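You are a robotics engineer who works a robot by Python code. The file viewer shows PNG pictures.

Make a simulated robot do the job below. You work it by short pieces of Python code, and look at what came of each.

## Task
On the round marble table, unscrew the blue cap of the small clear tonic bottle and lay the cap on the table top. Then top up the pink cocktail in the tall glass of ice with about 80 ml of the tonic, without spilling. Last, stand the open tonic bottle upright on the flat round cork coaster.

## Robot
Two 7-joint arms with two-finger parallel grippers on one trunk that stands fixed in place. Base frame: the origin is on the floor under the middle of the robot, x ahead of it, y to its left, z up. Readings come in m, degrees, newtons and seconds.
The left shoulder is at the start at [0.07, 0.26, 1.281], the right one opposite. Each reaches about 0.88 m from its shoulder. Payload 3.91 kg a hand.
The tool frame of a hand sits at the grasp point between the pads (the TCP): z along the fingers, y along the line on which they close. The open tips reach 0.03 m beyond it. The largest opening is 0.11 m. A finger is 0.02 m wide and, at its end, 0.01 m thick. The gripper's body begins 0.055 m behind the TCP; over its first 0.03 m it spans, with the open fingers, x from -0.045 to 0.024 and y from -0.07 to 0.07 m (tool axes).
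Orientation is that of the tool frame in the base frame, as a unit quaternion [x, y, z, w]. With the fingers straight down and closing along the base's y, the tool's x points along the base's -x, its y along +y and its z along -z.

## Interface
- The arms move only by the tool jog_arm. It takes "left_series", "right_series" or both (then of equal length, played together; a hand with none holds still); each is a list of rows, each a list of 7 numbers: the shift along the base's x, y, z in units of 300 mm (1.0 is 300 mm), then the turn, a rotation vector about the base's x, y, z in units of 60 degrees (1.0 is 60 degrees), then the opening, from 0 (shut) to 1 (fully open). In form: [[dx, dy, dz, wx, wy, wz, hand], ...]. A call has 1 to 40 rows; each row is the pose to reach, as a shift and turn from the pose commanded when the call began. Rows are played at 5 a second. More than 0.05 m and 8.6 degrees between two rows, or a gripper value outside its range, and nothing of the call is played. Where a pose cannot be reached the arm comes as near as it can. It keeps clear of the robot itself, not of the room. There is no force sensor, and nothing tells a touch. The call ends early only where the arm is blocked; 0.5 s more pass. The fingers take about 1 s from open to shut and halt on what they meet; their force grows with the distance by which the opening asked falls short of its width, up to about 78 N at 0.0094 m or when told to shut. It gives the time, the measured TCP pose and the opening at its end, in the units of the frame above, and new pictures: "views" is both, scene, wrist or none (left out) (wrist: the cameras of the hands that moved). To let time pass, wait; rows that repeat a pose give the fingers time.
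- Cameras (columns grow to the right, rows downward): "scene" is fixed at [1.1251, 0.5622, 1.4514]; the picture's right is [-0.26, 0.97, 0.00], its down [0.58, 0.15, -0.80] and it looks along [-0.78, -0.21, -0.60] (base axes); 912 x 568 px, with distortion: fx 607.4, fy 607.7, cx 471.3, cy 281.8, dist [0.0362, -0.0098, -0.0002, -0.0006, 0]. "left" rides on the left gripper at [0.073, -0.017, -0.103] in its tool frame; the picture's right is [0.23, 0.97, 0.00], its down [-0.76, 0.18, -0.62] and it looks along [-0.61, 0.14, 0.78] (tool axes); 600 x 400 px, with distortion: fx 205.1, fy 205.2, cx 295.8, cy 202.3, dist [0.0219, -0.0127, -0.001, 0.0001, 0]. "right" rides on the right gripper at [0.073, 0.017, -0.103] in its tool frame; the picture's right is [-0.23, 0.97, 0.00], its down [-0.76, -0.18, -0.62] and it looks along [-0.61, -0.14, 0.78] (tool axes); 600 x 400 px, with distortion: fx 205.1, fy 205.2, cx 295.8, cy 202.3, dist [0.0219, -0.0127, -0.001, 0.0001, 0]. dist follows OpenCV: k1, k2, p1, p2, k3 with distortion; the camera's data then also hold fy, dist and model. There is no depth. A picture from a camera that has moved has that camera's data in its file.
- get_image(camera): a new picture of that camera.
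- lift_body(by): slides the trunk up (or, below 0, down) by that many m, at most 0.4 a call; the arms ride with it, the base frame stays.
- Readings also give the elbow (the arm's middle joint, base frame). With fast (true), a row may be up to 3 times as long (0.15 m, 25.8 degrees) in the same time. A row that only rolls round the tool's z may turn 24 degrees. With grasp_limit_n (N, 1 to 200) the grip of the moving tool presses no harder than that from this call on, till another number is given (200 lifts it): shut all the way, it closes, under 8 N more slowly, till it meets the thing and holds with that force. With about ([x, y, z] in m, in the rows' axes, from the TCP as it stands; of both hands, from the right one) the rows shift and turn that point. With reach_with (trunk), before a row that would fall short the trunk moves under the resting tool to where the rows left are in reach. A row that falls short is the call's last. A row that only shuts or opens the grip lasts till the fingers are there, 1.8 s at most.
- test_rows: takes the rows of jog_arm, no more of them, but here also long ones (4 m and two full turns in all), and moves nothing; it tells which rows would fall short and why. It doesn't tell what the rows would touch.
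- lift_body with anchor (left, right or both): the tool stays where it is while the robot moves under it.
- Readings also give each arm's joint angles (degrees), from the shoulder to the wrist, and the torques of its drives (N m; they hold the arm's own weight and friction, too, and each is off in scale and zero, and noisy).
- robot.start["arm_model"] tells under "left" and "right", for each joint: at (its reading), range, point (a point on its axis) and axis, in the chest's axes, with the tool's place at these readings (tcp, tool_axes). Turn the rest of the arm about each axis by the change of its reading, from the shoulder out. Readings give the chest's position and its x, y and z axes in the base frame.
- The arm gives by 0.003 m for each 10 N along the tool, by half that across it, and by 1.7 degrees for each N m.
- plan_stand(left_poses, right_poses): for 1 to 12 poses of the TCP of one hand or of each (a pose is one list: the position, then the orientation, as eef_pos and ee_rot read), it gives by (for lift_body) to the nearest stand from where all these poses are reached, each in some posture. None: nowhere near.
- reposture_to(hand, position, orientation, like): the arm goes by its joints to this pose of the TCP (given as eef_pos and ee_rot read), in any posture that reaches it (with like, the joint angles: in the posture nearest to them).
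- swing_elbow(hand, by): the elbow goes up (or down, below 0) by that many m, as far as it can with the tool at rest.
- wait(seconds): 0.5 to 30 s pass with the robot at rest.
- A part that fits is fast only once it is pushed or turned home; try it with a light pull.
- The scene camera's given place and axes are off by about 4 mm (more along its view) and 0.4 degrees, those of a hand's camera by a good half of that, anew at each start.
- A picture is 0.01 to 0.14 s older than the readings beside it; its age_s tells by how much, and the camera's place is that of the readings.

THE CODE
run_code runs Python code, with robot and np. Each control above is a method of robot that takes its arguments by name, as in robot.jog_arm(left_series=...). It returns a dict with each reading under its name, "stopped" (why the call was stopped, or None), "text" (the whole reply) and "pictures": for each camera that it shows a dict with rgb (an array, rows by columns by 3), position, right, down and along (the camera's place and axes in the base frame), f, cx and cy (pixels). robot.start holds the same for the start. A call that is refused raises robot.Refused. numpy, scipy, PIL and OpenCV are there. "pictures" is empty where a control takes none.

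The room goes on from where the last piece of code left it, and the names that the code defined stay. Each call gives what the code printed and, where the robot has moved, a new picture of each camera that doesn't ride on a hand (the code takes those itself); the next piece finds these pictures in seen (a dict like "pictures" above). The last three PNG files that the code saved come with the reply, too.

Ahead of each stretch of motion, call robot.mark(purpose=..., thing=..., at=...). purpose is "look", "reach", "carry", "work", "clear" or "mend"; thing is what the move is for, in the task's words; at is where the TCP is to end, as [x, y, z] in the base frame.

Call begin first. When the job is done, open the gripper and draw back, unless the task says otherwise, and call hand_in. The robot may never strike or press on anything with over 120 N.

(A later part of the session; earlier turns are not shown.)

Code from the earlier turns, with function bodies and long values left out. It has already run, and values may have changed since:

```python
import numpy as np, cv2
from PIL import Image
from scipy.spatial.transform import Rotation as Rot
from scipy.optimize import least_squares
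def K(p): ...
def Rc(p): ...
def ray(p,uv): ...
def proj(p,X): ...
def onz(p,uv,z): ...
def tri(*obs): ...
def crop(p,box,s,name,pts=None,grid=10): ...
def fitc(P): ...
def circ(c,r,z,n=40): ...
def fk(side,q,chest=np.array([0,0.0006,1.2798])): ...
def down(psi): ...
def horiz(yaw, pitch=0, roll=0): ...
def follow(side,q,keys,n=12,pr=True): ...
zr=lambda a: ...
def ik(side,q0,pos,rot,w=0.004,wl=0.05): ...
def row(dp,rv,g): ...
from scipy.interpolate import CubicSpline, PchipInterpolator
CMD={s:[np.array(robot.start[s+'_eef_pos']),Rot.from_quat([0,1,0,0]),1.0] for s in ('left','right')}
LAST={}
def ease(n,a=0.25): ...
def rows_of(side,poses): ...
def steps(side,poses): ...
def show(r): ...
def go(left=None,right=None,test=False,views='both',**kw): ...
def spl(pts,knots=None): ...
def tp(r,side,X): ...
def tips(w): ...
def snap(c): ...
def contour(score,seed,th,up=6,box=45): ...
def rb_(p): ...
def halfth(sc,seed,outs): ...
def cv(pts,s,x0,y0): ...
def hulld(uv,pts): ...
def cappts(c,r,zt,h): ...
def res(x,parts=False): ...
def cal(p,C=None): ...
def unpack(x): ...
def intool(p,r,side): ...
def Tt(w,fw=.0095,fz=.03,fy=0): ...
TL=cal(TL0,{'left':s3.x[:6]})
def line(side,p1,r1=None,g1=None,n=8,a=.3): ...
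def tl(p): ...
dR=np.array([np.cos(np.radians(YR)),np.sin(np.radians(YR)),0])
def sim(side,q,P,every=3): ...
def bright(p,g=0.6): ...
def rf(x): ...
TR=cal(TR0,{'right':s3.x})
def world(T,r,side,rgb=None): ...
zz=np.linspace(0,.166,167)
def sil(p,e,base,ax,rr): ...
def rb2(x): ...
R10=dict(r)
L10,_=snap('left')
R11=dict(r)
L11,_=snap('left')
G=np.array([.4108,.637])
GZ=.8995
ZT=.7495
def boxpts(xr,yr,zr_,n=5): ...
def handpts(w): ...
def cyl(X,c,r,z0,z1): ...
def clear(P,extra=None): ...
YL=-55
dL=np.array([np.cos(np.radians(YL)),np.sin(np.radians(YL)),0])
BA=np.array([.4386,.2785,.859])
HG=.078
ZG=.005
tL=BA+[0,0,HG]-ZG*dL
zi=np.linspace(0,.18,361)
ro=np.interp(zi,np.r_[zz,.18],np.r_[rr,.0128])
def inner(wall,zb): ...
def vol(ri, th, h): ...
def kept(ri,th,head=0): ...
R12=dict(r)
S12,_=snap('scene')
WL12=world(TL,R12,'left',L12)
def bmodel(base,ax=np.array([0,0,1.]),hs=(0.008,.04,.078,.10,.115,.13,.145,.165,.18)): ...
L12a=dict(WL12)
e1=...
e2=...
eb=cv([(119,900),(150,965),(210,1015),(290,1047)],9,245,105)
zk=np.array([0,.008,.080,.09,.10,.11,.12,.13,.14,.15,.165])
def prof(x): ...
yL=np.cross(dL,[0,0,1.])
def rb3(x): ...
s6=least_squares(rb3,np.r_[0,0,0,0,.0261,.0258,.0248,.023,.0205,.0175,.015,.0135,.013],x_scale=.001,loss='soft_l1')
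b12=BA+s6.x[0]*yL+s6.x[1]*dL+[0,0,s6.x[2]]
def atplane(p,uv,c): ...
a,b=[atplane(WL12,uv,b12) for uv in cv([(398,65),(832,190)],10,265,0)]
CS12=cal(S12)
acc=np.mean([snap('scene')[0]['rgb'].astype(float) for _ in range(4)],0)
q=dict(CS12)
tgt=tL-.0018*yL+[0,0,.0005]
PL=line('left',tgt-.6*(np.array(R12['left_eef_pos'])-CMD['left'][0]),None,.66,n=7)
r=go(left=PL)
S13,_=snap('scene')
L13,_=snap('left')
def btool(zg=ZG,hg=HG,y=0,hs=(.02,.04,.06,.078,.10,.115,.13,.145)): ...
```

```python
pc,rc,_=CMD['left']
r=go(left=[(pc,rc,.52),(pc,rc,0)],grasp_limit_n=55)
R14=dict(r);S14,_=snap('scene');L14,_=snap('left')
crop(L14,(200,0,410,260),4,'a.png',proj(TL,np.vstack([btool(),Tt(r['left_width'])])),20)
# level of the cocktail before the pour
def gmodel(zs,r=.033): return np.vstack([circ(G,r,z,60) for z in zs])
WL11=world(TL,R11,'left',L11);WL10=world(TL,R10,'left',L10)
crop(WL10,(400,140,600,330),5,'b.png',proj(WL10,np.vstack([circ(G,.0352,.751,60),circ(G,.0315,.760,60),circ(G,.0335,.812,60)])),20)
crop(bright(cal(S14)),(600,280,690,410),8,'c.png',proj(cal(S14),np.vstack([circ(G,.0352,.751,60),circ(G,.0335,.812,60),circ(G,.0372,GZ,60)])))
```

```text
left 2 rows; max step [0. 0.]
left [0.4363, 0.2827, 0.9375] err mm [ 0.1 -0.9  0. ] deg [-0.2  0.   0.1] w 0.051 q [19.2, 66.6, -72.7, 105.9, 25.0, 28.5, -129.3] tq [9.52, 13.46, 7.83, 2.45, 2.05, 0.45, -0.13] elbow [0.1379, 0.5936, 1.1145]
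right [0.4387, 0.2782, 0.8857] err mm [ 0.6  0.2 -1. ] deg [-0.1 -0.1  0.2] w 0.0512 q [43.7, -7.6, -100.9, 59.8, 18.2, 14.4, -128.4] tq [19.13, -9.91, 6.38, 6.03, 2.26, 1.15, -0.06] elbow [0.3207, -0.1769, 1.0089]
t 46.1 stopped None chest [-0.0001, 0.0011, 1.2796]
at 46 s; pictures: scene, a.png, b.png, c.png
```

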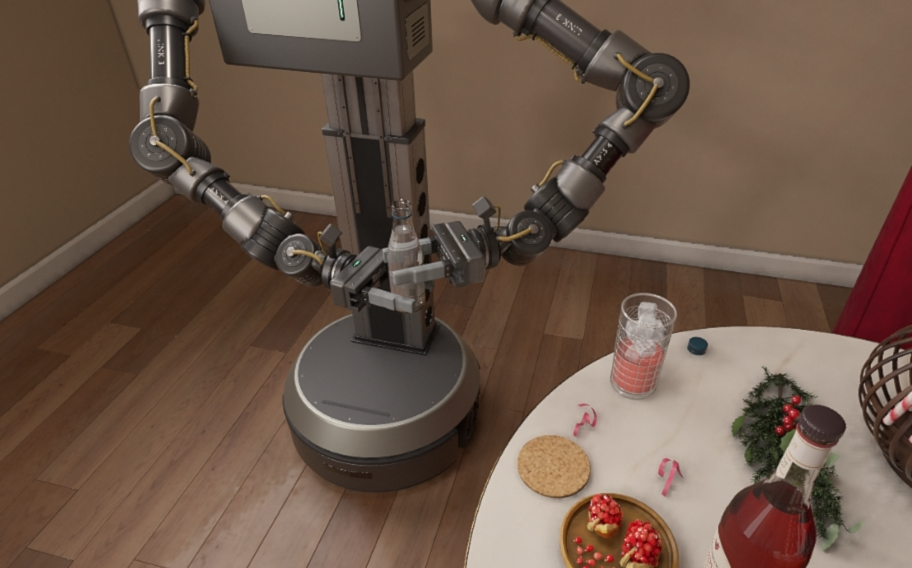

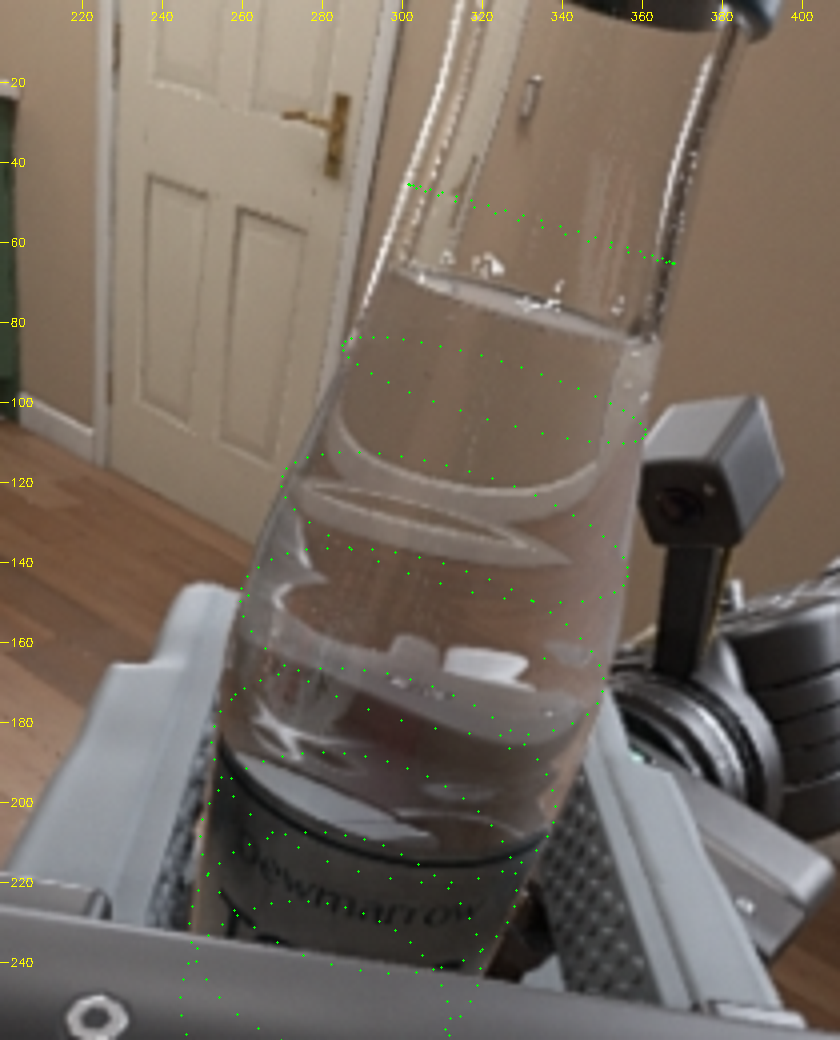

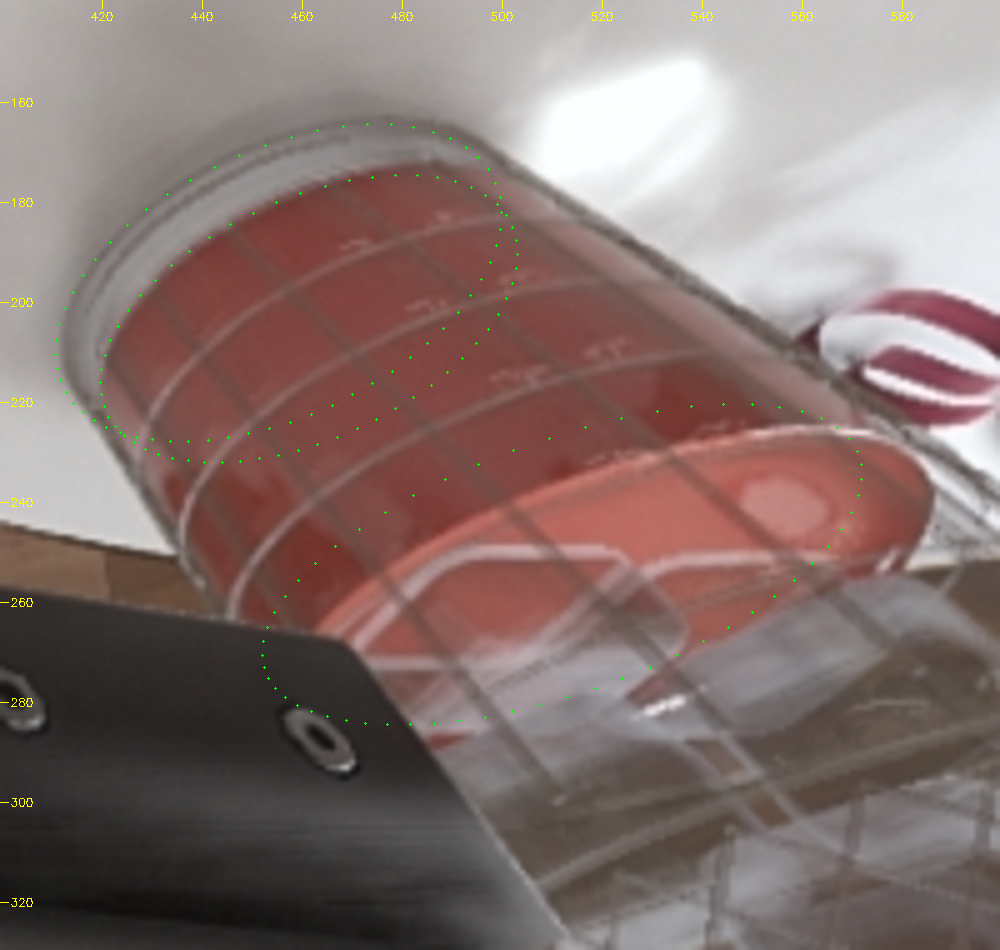

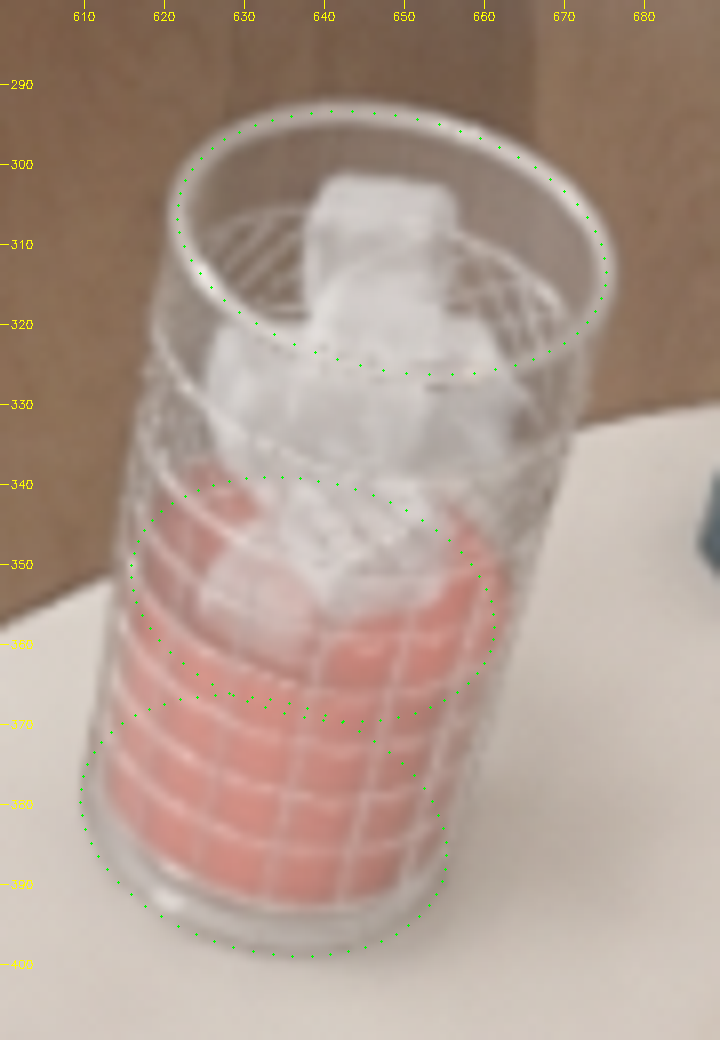

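```python
GAM=5;U=np.array([-np.sin(np.radians(GAM)),np.cos(np.radians(GAM)),0]);LIP=np.array([.179-HG,-.0105,ZG])
def pourpose(th,back,up):
    R_=horiz(GAM,0,-th);lip=np.r_[G,GZ+up]-back*U
    return (lip-R_.apply(LIP),R_,0)
ro=np.interp(zi,np.r_[zz,.179],np.r_[prof(s6.x[4:]),.0126]);ro2=ro.copy();ro2[zi>.159]=.0143
BT=np.vstack([np.c_[np.full(36,h-HG),circ((0,ZG),np.interp(h,zi,ro2),0,36)[:,:2]] for h in np.linspace(0,.179,60)])
def bcl(p,r_,X):
    Y=p+r_.apply(BT);return 'bottle-glass %.3f bottle low %.3f lip %s'%(cyl(Y,G,.0387,ZT,GZ+.001),Y[:,2].min(),np.round(p+r_.apply(LIP)-np.r_[G,GZ],3))
BK=PchipInterpolator([55,63,70,76,90],[.036,.022,.013,.012,.012]);UP=PchipInterpolator([55,63,70,76,83,90],[.043,.031,.023,.019,.016,.015])
pp=lambda th:pourpose(th,float(BK(th)),float(UP(th)))
pl=CMD['left'][0];pe=pp(55)[0]
f=spl([pl,pl+[.008,.06,-.003],[.43,.44,.912],pe],[0,.27,.7,1])
ss=ease(21,.3)
sm=lambda x:(lambda y:y*y*(3-2*y))(np.clip(x,0,1))
PL=[(f(s),horiz(YL+(GAM-YL)*np.clip(s/.9,0,1)**1.1,0,-55*np.clip((s-.35)/.65,0,1)**1.3),0) for s in ss]
clear(PL+[pp(t) for t in(59,63,67,70,74,78,82,86)],bcl)
pr,rr_,_=CMD['right']
PR=[(pr-.085*dR*s,rr_,.75) for s in ease(10,.35)];PR+=[PR[-1]]*(len(PL)-len(PR))
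go(left=PL+[pp(t) for t in(59,63,67,70,74,78,82,86)],right=PR+[PR[-1]]*8,test=True)
q=sim('left',np.array(LAST['left_joint angles']),PL+[pp(t) for t in(59,63,67,70,74,78,82,86)],4)
def kept(ri,th,head=0): return vol(ri,th,.179*np.cos(np.radians(th))-ri[-1]*np.sin(np.radians(th))+head)
for wall,zb in((.0024,.006),(.002,.010),(.003,.006)):
    ri=inner(wall,zb);v0=vol(ri,0,.137);print(wall,ri[-1],round(v0,1),{t:round(v0-kept(ri,t)) for t in(70,72,74,76,78,80,81,82,83,84,85,86)})
```

```text
0 [0.437 0.285 0.937] glass 0.112 table 0.161 lantern 0.395 bottle-glass 0.292 bottle low 0.859 lip [ 0.037 -0.35   0.139]
1 [0.438 0.29  0.937] glass 0.111 table 0.161 lantern 0.393 bottle-glass 0.287 bottle low 0.859 lip [ 0.038 -0.345  0.139]
2 [0.439 0.298 0.937] glass 0.110 table 0.161 lantern 0.390 bottle-glass 0.280 bottle low 0.859 lip [ 0.04  -0.336  0.139]
3 [0.441 0.308 0.937] glass 0.111 table 0.161 lantern 0.387 bottle-glass 0.270 bottle low 0.859 lip [ 0.042 -0.326  0.138]
4 [0.443 0.321 0.936] glass 0.115 table 0.159 lantern 0.385 bottle-glass 0.257 bottle low 0.858 lip [ 0.043 -0.313  0.138]
5 [0.444 0.334 0.935] glass 0.120 table 0.156 lantern 0.385 bottle-glass 0.244 bottle low 0.857 lip [ 0.044 -0.299  0.137]
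6 [0.444 0.347 0.934] glass 0.121 table 0.153 lantern 0.386 bottle-glass 0.231 bottle low 0.856 lip [ 0.044 -0.284  0.136]
7 [0.443 0.361 0.932] glass 0.113 table 0.150 lantern 0.388 bottle-glass 0.217 bottle low 0.854 lip [ 0.043 -0.27   0.134]
8 [0.442 0.374 0.93 ] glass 0.108 table 0.144 lantern 0.391 bottle-glass 0.204 bottle low 0.851 lip [ 0.043 -0.252  0.131]
9 [0.44  0.388 0.926] glass 0.104 table 0.136 lantern 0.390 bottle-glass 0.190 bottle low 0.846 lip [ 0.043 -0.232  0.126]
10 [0.437 0.401 0.923] glass 0.100 table 0.128 lantern 0.383 bottle-glass 0.176 bottle low 0.842 lip [ 0.042 -0.211  0.121]
11 [0.435 0.415 0.919] glass 0.093 table 0.119 lantern 0.377 bottle-glass 0.160 bottle low 0.837 lip [ 0.039 -0.188  0.114]
12 [0.432 0.429 0.915] glass 0.084 table 0.112 lantern 0.372 bottle-glass 0.144 bottle low 0.834 lip [ 0.036 -0.165  0.106]
13 [0.429 0.443 0.911] glass 0.073 table 0.105 lantern 0.366 bottle-glass 0.127 bottle low 0.831 lip [ 0.032 -0.142  0.098]
14 [0.427 0.457 0.908] glass 0.066 table 0.099 lantern 0.353 bottle-glass 0.109 bottle low 0.829 lip [ 0.026 -0.118  0.089]
15 [0.424 0.472 0.904] glass 0.061 table 0.094 lantern 0.341 bottle-glass 0.090 bottle low 0.828 lip [ 0.019 -0.096  0.078]
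16 [0.422 0.485 0.901] glass 0.059 table 0.090 lantern 0.332 bottle-glass 0.069 bottle low 0.828 lip [ 0.011 -0.075  0.068]
17 [0.42  0.496 0.897] glass 0.054 table 0.086 lantern 0.320 bottle-glass 0.052 bottle low 0.828 lip [ 0.007 -0.059  0.058]
18 [0.418 0.505 0.895] glass 0.049 table 0.082 lantern 0.310 bottle-glass 0.040 bottle low 0.829 lip [ 0.005 -0.046  0.05 ]
19 [0.417 0.51  0.894] glass 0.047 table 0.080 lantern 0.304 bottle-glass 0.033 bottle low 0.829 lip [ 0.004 -0.038  0.045]
20 [0.417 0.512 0.893] glass 0.046 table 0.080 lantern 0.302 bottle-glass 0.030 bottle low 0.830 lip [ 0.003 -0.036  0.043]
21 [0.416 0.517 0.893] glass 0.045 table 0.080 lantern 0.297 bottle-glass 0.023 bottle low 0.833 lip [ 0.002 -0.028  0.037]
22 [0.416 0.52  0.894] glass 0.045 table 0.081 lantern 0.293 bottle-glass 0.017 bottle low 0.838 lip [ 0.002 -0.022  0.031]
23 [0.416 0.524 0.896] glass 0.045 table 0.083 lantern 0.289 bottle-glass 0.011 bottle low 0.844 lip [ 0.001 -0.016  0.026]
24 [0.416 0.525 0.898] glass 0.046 table 0.085 lantern 0.288 bottle-glass 0.009 bottle low 0.849 lip [ 0.001 -0.013  0.023]
25 [0.416 0.525 0.902] glass 0.050 table 0.090 lantern 0.289 bottle-glass 0.008 bottle low 0.857 lip [ 0.001 -0.012  0.02 ]
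26 [0.416 0.524 0.907] glass 0.052 table 0.094 lantern 0.291 bottle-glass 0.008 bottle low 0.867 lip [ 0.001 -0.012  0.018]
27 [0.416 0.524 0.912] glass 0.052 table 0.098 lantern 0.293 bottle-glass 0.009 bottle low 0.877 lip [ 0.001 -0.012  0.016]
28 [0.416 0.524 0.918] glass 0.052 table 0.102 lantern 0.295 bottle-glass 0.009 bottle low 0.888 lip [ 0.001 -0.012  0.015]
left 29 rows; max step [0.015 7.292]
right 29 rows; max step [0.011 0.   ]
every row is in reach
0 [0.437 0.285 0.937] [  19.   67.  -73.  106.   25.   28. -129.] [0.14 0.6  1.12] 0.0
4 [0.443 0.321 0.936] [  15.   68.  -71.  106.   33.   24. -127.] [0.12 0.6  1.12] 0.0
8 [0.442 0.374 0.93 ] [   7.   69.  -69.  106.   47.   15. -124.] [0.1  0.6  1.12] 0.0
12 [0.432 0.429 0.915] [  -1.   66.  -66.  105.   60.    5. -107.] [0.08 0.6  1.1 ] 0.0
16 [0.422 0.485 0.901] [ -7.  62. -60. 102.  69.  -5. -86.] [0.06 0.58 1.08] 0.0
20 [0.417 0.512 0.893] [-10.  63. -57.  98.  68.  -3. -70.] [0.05 0.58 1.08] 0.0
24 [0.416 0.525 0.898] [-12.  64. -54.  98.  67.  -2. -53.] [0.05 0.59 1.09] 0.0
28 [0.416 0.524 0.918] [-14.  66. -51. 102.  66.  -4. -39.] [0.05 0.6  1.1 ] 0.0
0.0024 0.0102 201.1 {70: -1, 72: 3, 74: 10, 76: 18, 78: 30, 80: 48, 81: 58, 82: 68, 83: 79, 84: 91, 85: 102, 86: 113}
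0.002 0.0106 201.3 {70: 0, 72: 5, 74: 12, 76: 21, 78: 34, 80: 52, 81: 62, 82: 72, 83: 83, 84: 94, 85: 105, 86: 116}
0.003 0.0098 190.4 {70: -2, 72: 2, 74: 7, 76: 15, 78: 26, 80: 42, 81: 52, 82: 62, 83: 72, 84: 83, 85: 94, 86: 105}
at 46 s; pictures: scene
```

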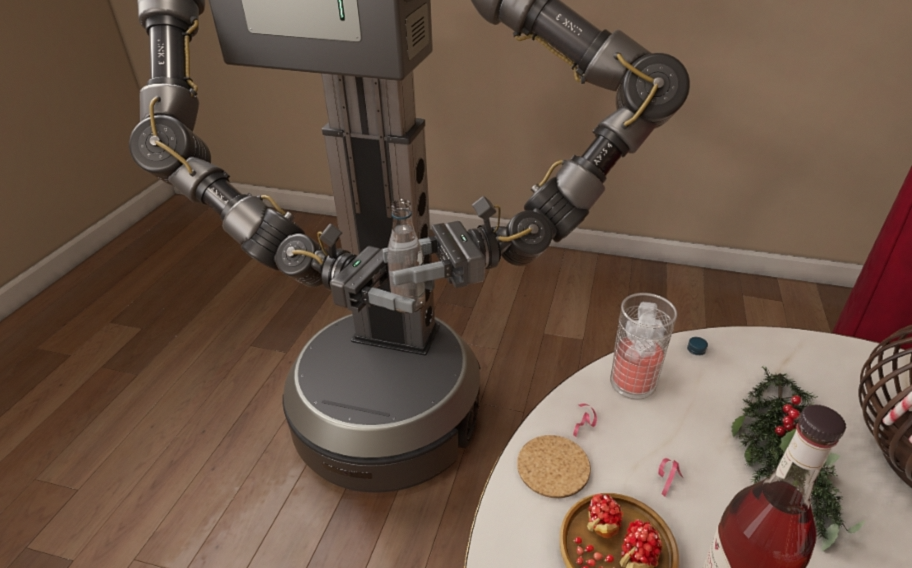

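```python
robot.mark(purpose='clear',thing='tonic bottle, now in the left hand',at=list(pr-.085*dR))
r=go(right=[(pr,rr_,.6)],views='none')
assert r['right_width']>.06 and .049<r['left_width']<.053
PR=[(pr-.085*dR*s,rr_,.6) for s in ease(9,.35)];PR+=[PR[-1]]*(len(PL)-len(PR))
robot.mark(purpose='carry',thing='open tonic bottle, to the tall glass',at=list(pe))
r=go(left=PL,right=PR)
R15=dict(r);S15,_=snap('scene');L15,_=snap('left');Rr15,_=snap('right')
def bw(r,hs=(.008,.078,.12,.1625,.179)): return tp(r,'left',np.vstack([np.c_[np.full(30,h-HG),circ((0,ZG),np.interp(h,zi,ro),0,30)[:,:2]] for h in hs]))
crop(bright(cal(S15)),(510,250,700,410),6,'a.png',proj(cal(S15),np.vstack([bw(R15),circ(G,.0372,GZ,40)])))
WR15=world(TR,R15,'right',Rr15)
crop(WR15,(200,30,340,170),7,'b.png',proj(WR15,np.vstack([bw(R15,(.008,.179)),circ(G,.0372,GZ,30),circ(G,.0335,.8185,30)])))
Image.fromarray(L15['rgb']).resize((1200,800),Image.LANCZOS).save('c.png')
```

```text
right 1 rows; max step [0. 0.]
left [0.4362, 0.2831, 0.9372] err mm [ 0.  -0.5 -0.3] deg [-0.1  0.1  0.1] w 0.051 q [19.2, 66.7, -72.7, 105.8, 25.0, 28.5, -129.3] tq [11.88, 13.55, 9.36, 3.56, 2.88, 0.74, -0.12] elbow [0.1379, 0.5936, 1.1145]
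right [0.4387, 0.279, 0.8866] err mm [ 0.6  1.  -0.1] deg [-0.1  0.1  0.1] w 0.0661 q [43.7, -7.6, -100.9, 60.1, 18.2, 14.2, -128.4] tq [18.46, -7.54, 5.23, 4.65, 1.61, 0.74, -0.12] elbow [0.3207, -0.1769, 1.0089]
t 47.1 stopped None chest [-0.0001, 0.001, 1.2797]
left 21 rows; max step [0.015 7.292]
right 21 rows; max step [0.013 0.   ]
left [0.4175, 0.5128, 0.8932] err mm [0.8 0.5 0. ] deg [ 0.   0.2 -0. ] w 0.051 q [-8.8, 63.1, -58.5, 98.2, 68.6, -3.6, -69.4] tq [6.63, 16.44, 7.46, 1.64, 3.2, 0.54, -0.19] elbow [0.0555, 0.588, 1.085]
right [0.4227, 0.1945, 0.8868] err mm [-0.7  0.2  0.1] deg [-0.2  0.1  0.2] w 0.0661 q [44.3, 6.1, -102.8, 77.5, 20.2, 10.9, -131.1] tq [18.46, -4.67, 5.91, 5.42, 1.62, 0.75, -0.1] elbow [0.3314, -0.2734, 1.0043]
t 52.2 stopped None chest [-0.0002, 0.0012, 1.2802]
at 52 s; pictures: scene, a.png, b.png, c.png
```

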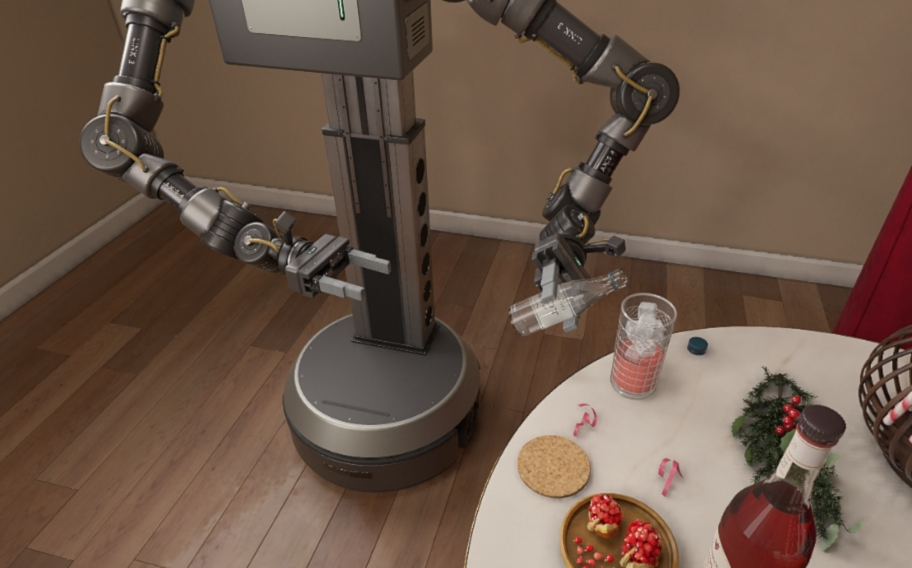

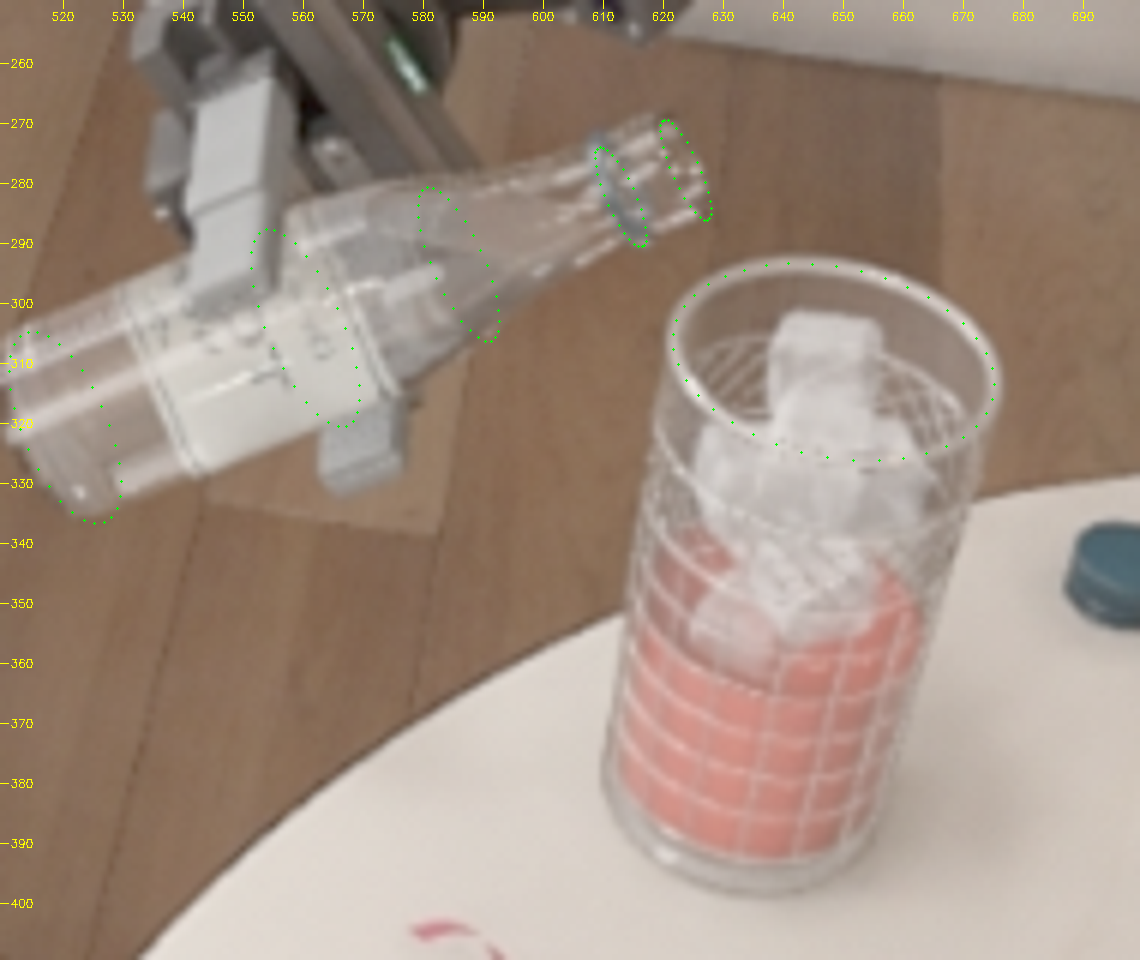

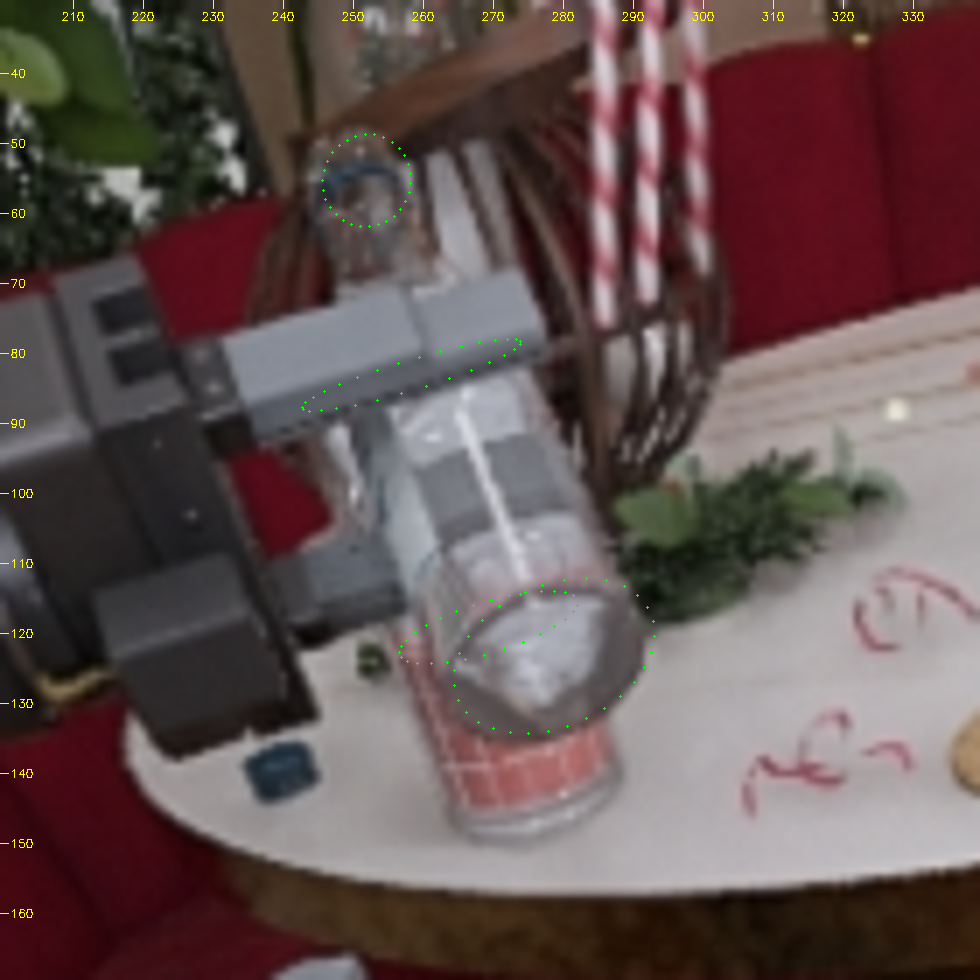

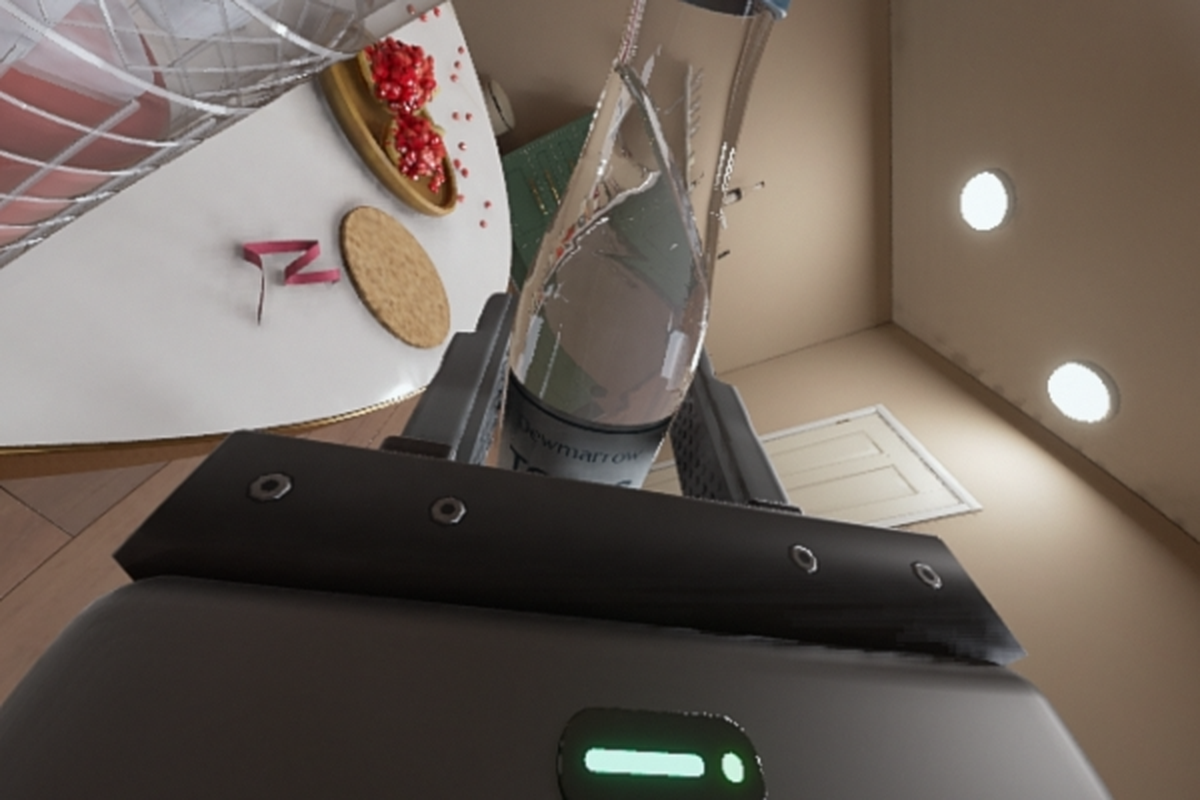

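```python
ths=[56.5,59.5,63,66,68.7,70.8,72.4,73.7,74.8,75.8,76.7,77.5,78.2,78.9,79.5,80,80.5,80.8,81]
robot.mark(purpose='work',thing='tonic: pour about 80 ml into the tall glass',at=list(pp(83)[0]))
r=go(left=[pp(t) for t in ths])
A=dict(r);SA=r['pictures']['scene'];SA['name']='scene';LA=r['pictures']['left']
r2=robot.wait(seconds=1.0);B_=dict(r2);SB,_=snap('scene');LB,_=snap('left');print(r2['t'])
im=[crop(bright(cal(s)),(580,270,690,410),6,'a.png') for s in(SA,SB)];Image.fromarray(np.hstack(im)).save('a.png')
Image.fromarray(LA['rgb'][:260,:420]).resize((1260,780),Image.LANCZOS).save('b.png')
Image.fromarray(LB['rgb'][:260,:420]).resize((1260,780),Image.LANCZOS).save('c.png')
```

```text
left 19 rows; max step [3.0e-03 3.5e+00]
left [0.4162, 0.5217, 0.9112] err mm [ 0.5 -1.9  0.5] deg [ 0.1  0.2 -0.2] w 0.051 q [-10.5, 65.9, -56.9, 100.5, 68.7, -4.1, -42.6] tq [5.42, 16.0, 7.19, 1.58, 3.4, 0.54, -0.17] elbow [0.0544, 0.5954, 1.1027]
right [0.4227, 0.1945, 0.8867] err mm [-0.7  0.2  0. ] deg [-0.1  0.   0. ] w 0.0661 q [44.2, 6.1, -102.9, 77.4, 20.2, 11.0, -131.1] tq [18.46, -4.76, 5.91, 5.48, 1.58, 0.74, -0.08] elbow [0.3281, -0.2697, 1.0044]
t 56.6 stopped None chest [0.0005, 0.001, 1.281]
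57.7
at 58 s; pictures: scene, a.png, b.png, c.png
```

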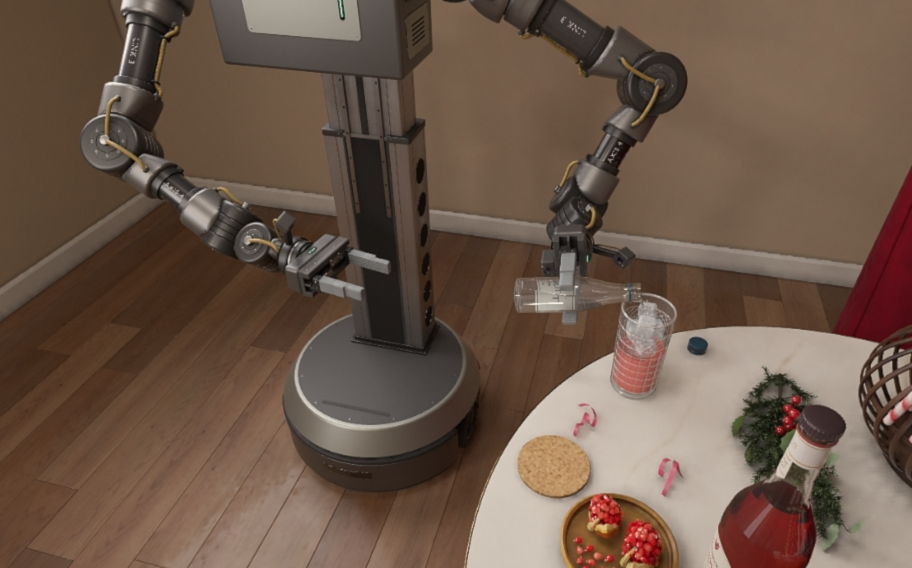

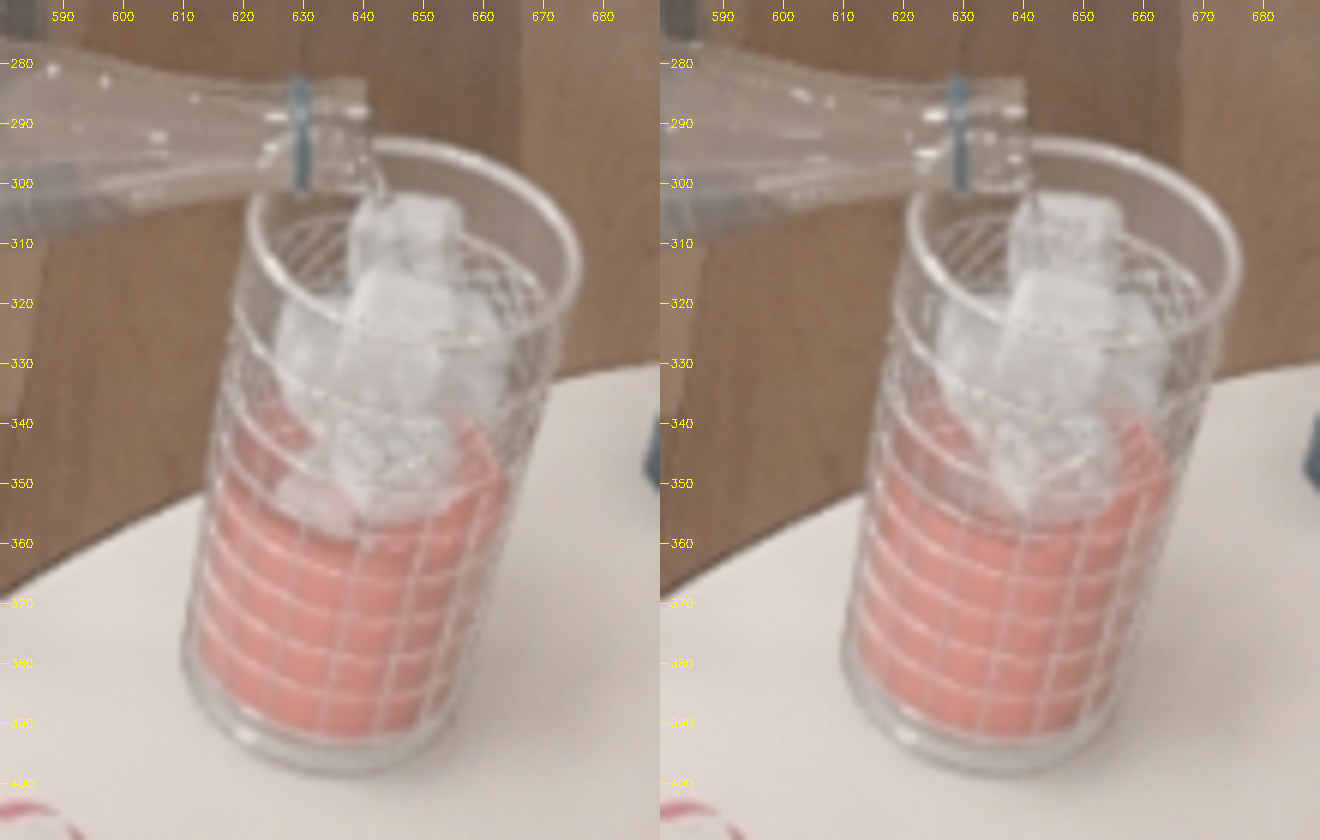

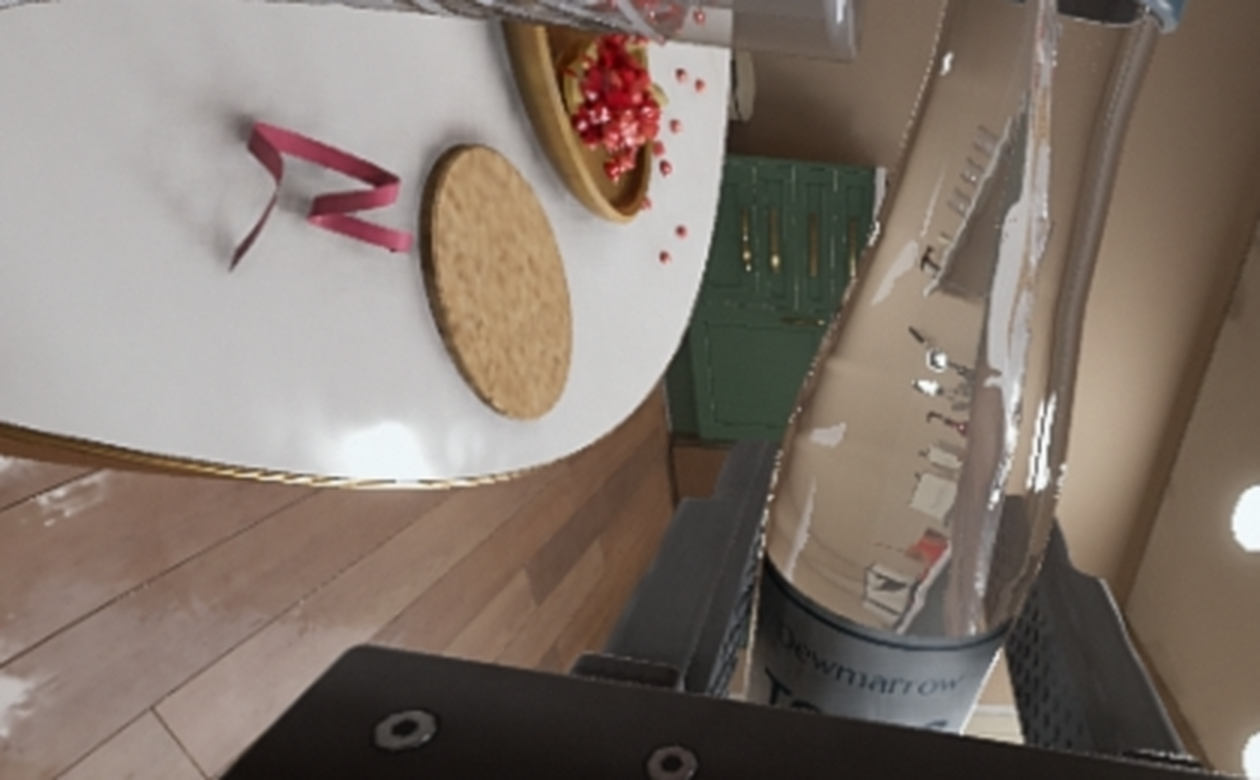

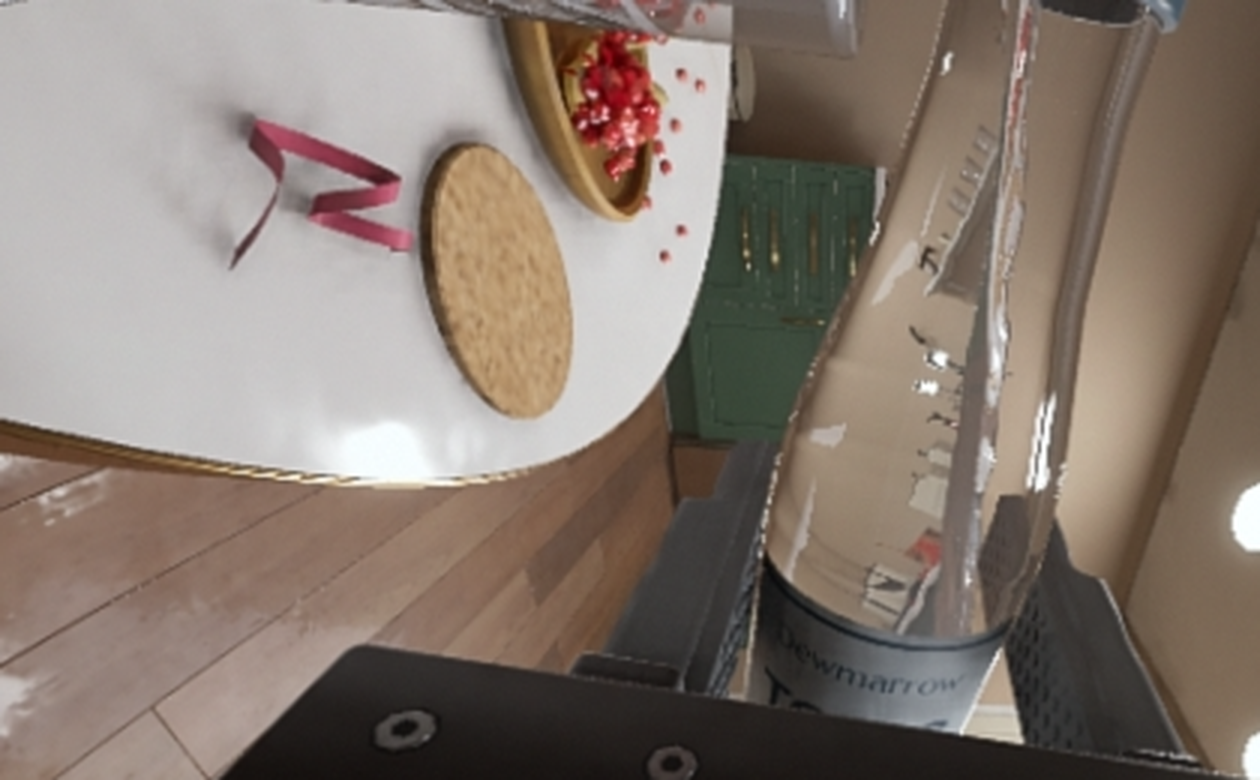

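```python
LC,rc_=snap('left');SC,_=snap('scene');RC,_=snap('right');print(rc_['text'])
ri=inner(.0024,.006);V0=vol(ri,0,.137)
def tilt(r):
    return np.degrees(np.arccos(Rot.from_quat(r['left_ee_rot']).apply([1,0,0])[2]))
def surf(th,head,rad=None):
    # outline of the liquid surface in tool coordinates
    t=np.radians(th);h=.179*np.cos(t)-ri[-1]*np.sin(t)+head;out=[]
    for z,r_ in list(zip(zi,ri if rad is None else rad))[::6]:
        x=(z*np.cos(t)-h)/np.sin(t)
        if abs(x)<r_: w=np.sqrt(r_*r_-x*x);out+=[[z-HG,-x,ZG-w]]
    return np.array(out)
print(tilt(A),tilt(B_))
th=tilt(B_)
print({hd:round(V0-kept(ri,th,hd/1000),1) for hd in(0,1,2,3,4,6,8)})
im=[crop(p,(280,0,400,230),4,'a.png',proj(TL,np.vstack([surf(th,hd) for hd in(0,.004,.008)])),20) for p in(LA,LB,LC)];Image.fromarray(np.hstack(im)).save('a.png')
def arc(z,r=.034):
    t=np.radians(np.linspace(-90,80,18));return np.c_[G[0]+r*np.cos(t),G[1]+r*np.sin(t),np.full(18,z)]
im=[crop(bright(cal(s)),(605,300,680,390),8,'b.png',proj(cal(s),np.vstack([arc(z) for z in(.8185,.8285,.8385,.8485)]))) for s in(S15,SC)];Image.fromarray(np.hstack(im)).save('b.png')
crop(RC,(225,60,305,160),10,'c.png',proj(WR15,np.vstack([circ(G,.034,z,30) for z in(.8185,.8385)])))
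```

```text
taken
80.92189404123354 80.92189404123354
{0: np.float64(56.8), 1: np.float64(50.9), 2: np.float64(45.0), 3: np.float64(39.2), 4: np.float64(33.5), 6: np.float64(22.7), 8: np.float64(12.9)}
at 62 s; pictures: a.png, b.png, c.png
```

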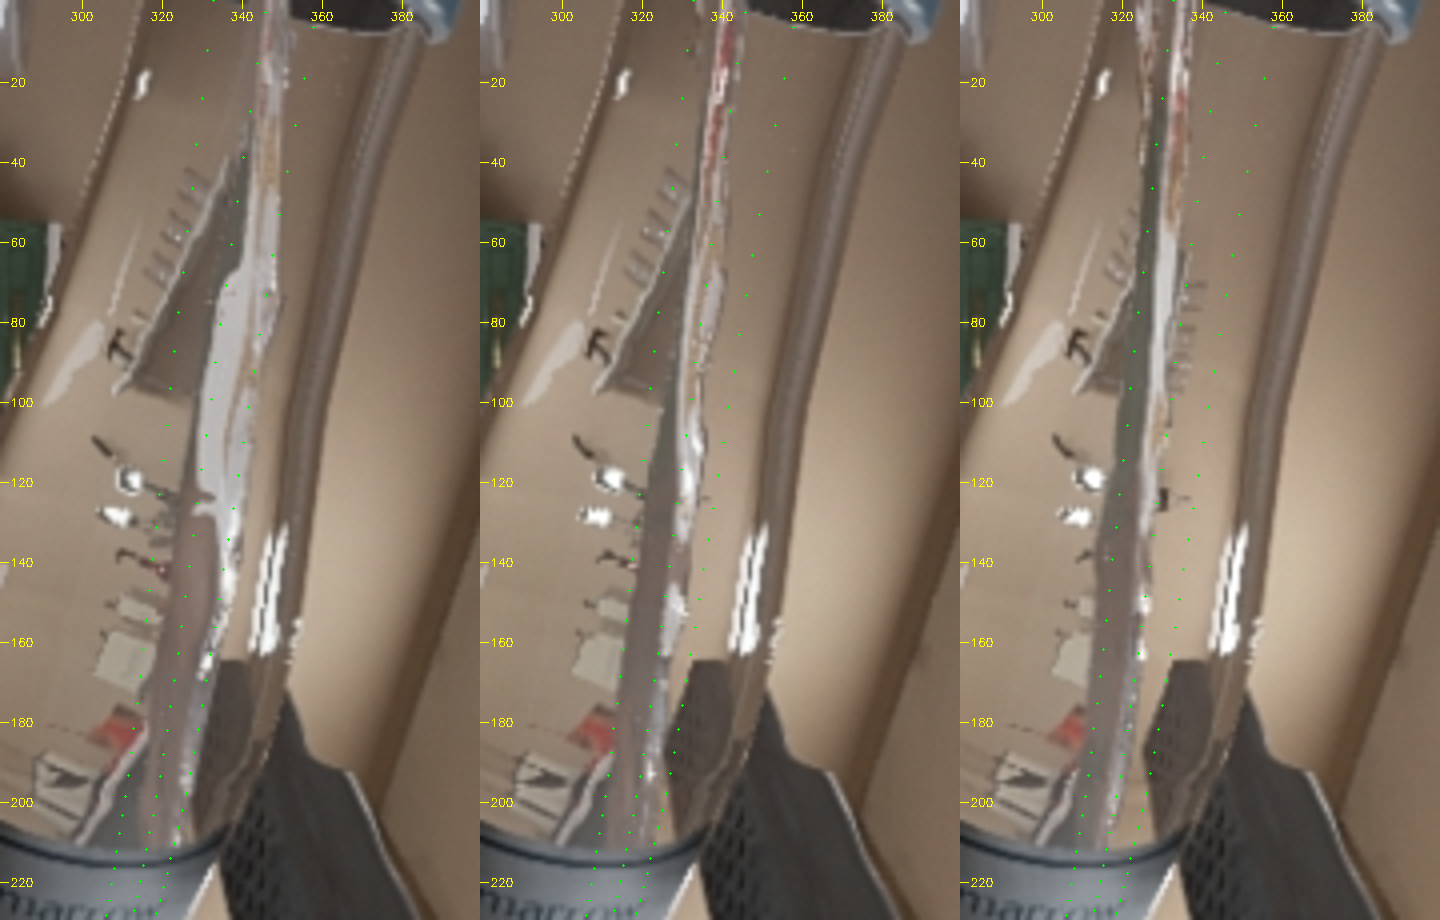

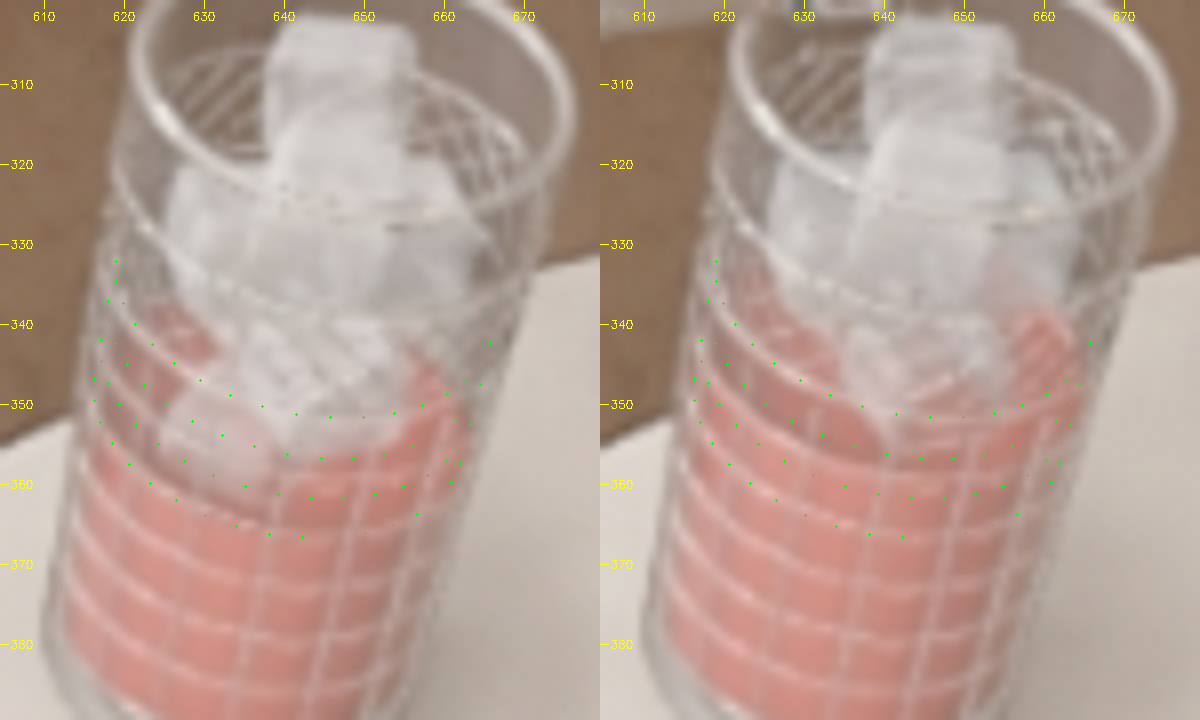

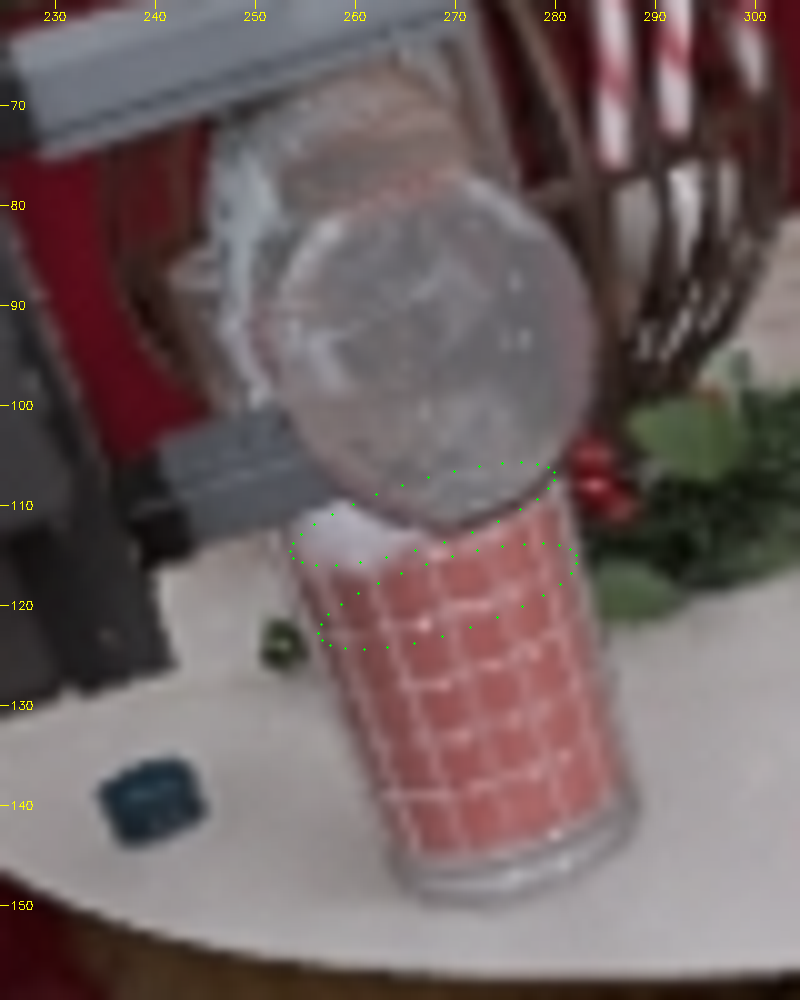

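```python
def avg(c,n=4):
    ps=[snap(c)[0] for _ in range(n)];p=dict(ps[-1]);p['rgb']=np.mean([q['rgb'].astype(float) for q in ps],0).round().astype(np.uint8);return p
SD=avg('scene');LD=avg('left')
def unwrap(s,r=.034,z0=.80,z1=.88,a0=-85,a1=75):
    p=cal(s) if s.get('name')=='scene' else s
    zs=np.arange(z1,z0,-.0002);t=np.radians(np.linspace(a0,a1,300));T,Z=np.meshgrid(t,zs)
    uv=proj(p,np.c_[G[0]+r*np.cos(T.ravel()),G[1]+r*np.sin(T.ravel()),Z.ravel()]).reshape(*T.shape,2).astype(np.float32)
    im=cv2.remap(s['rgb'],uv[...,0],uv[...,1],cv2.INTER_CUBIC).astype(float)
    im=np.clip((im-70)*2.0,0,255).astype(np.uint8)
    for z in np.arange(z0,z1,.01):
        y=int(round((z1-z)/.0002));cv2.line(im,(0,y),(12,y),(0,255,0),1);cv2.putText(im,'%.2f'%z,(14,y+4),0,.4,(0,255,0),1)
    return im
Image.fromarray(np.hstack([unwrap(s) for s in(S15,SA,SB,SC,SD)])).save('a.png')
crop(LD,(290,0,380,220),5,'b.png',proj(TL,np.vstack([surf(th,hd) for hd in(0,.004)])),10)
crop(bright(SD),(505,265,680,335),8,'c.png')
```

```text
at 66 s; pictures: a.png, b.png, c.png
```

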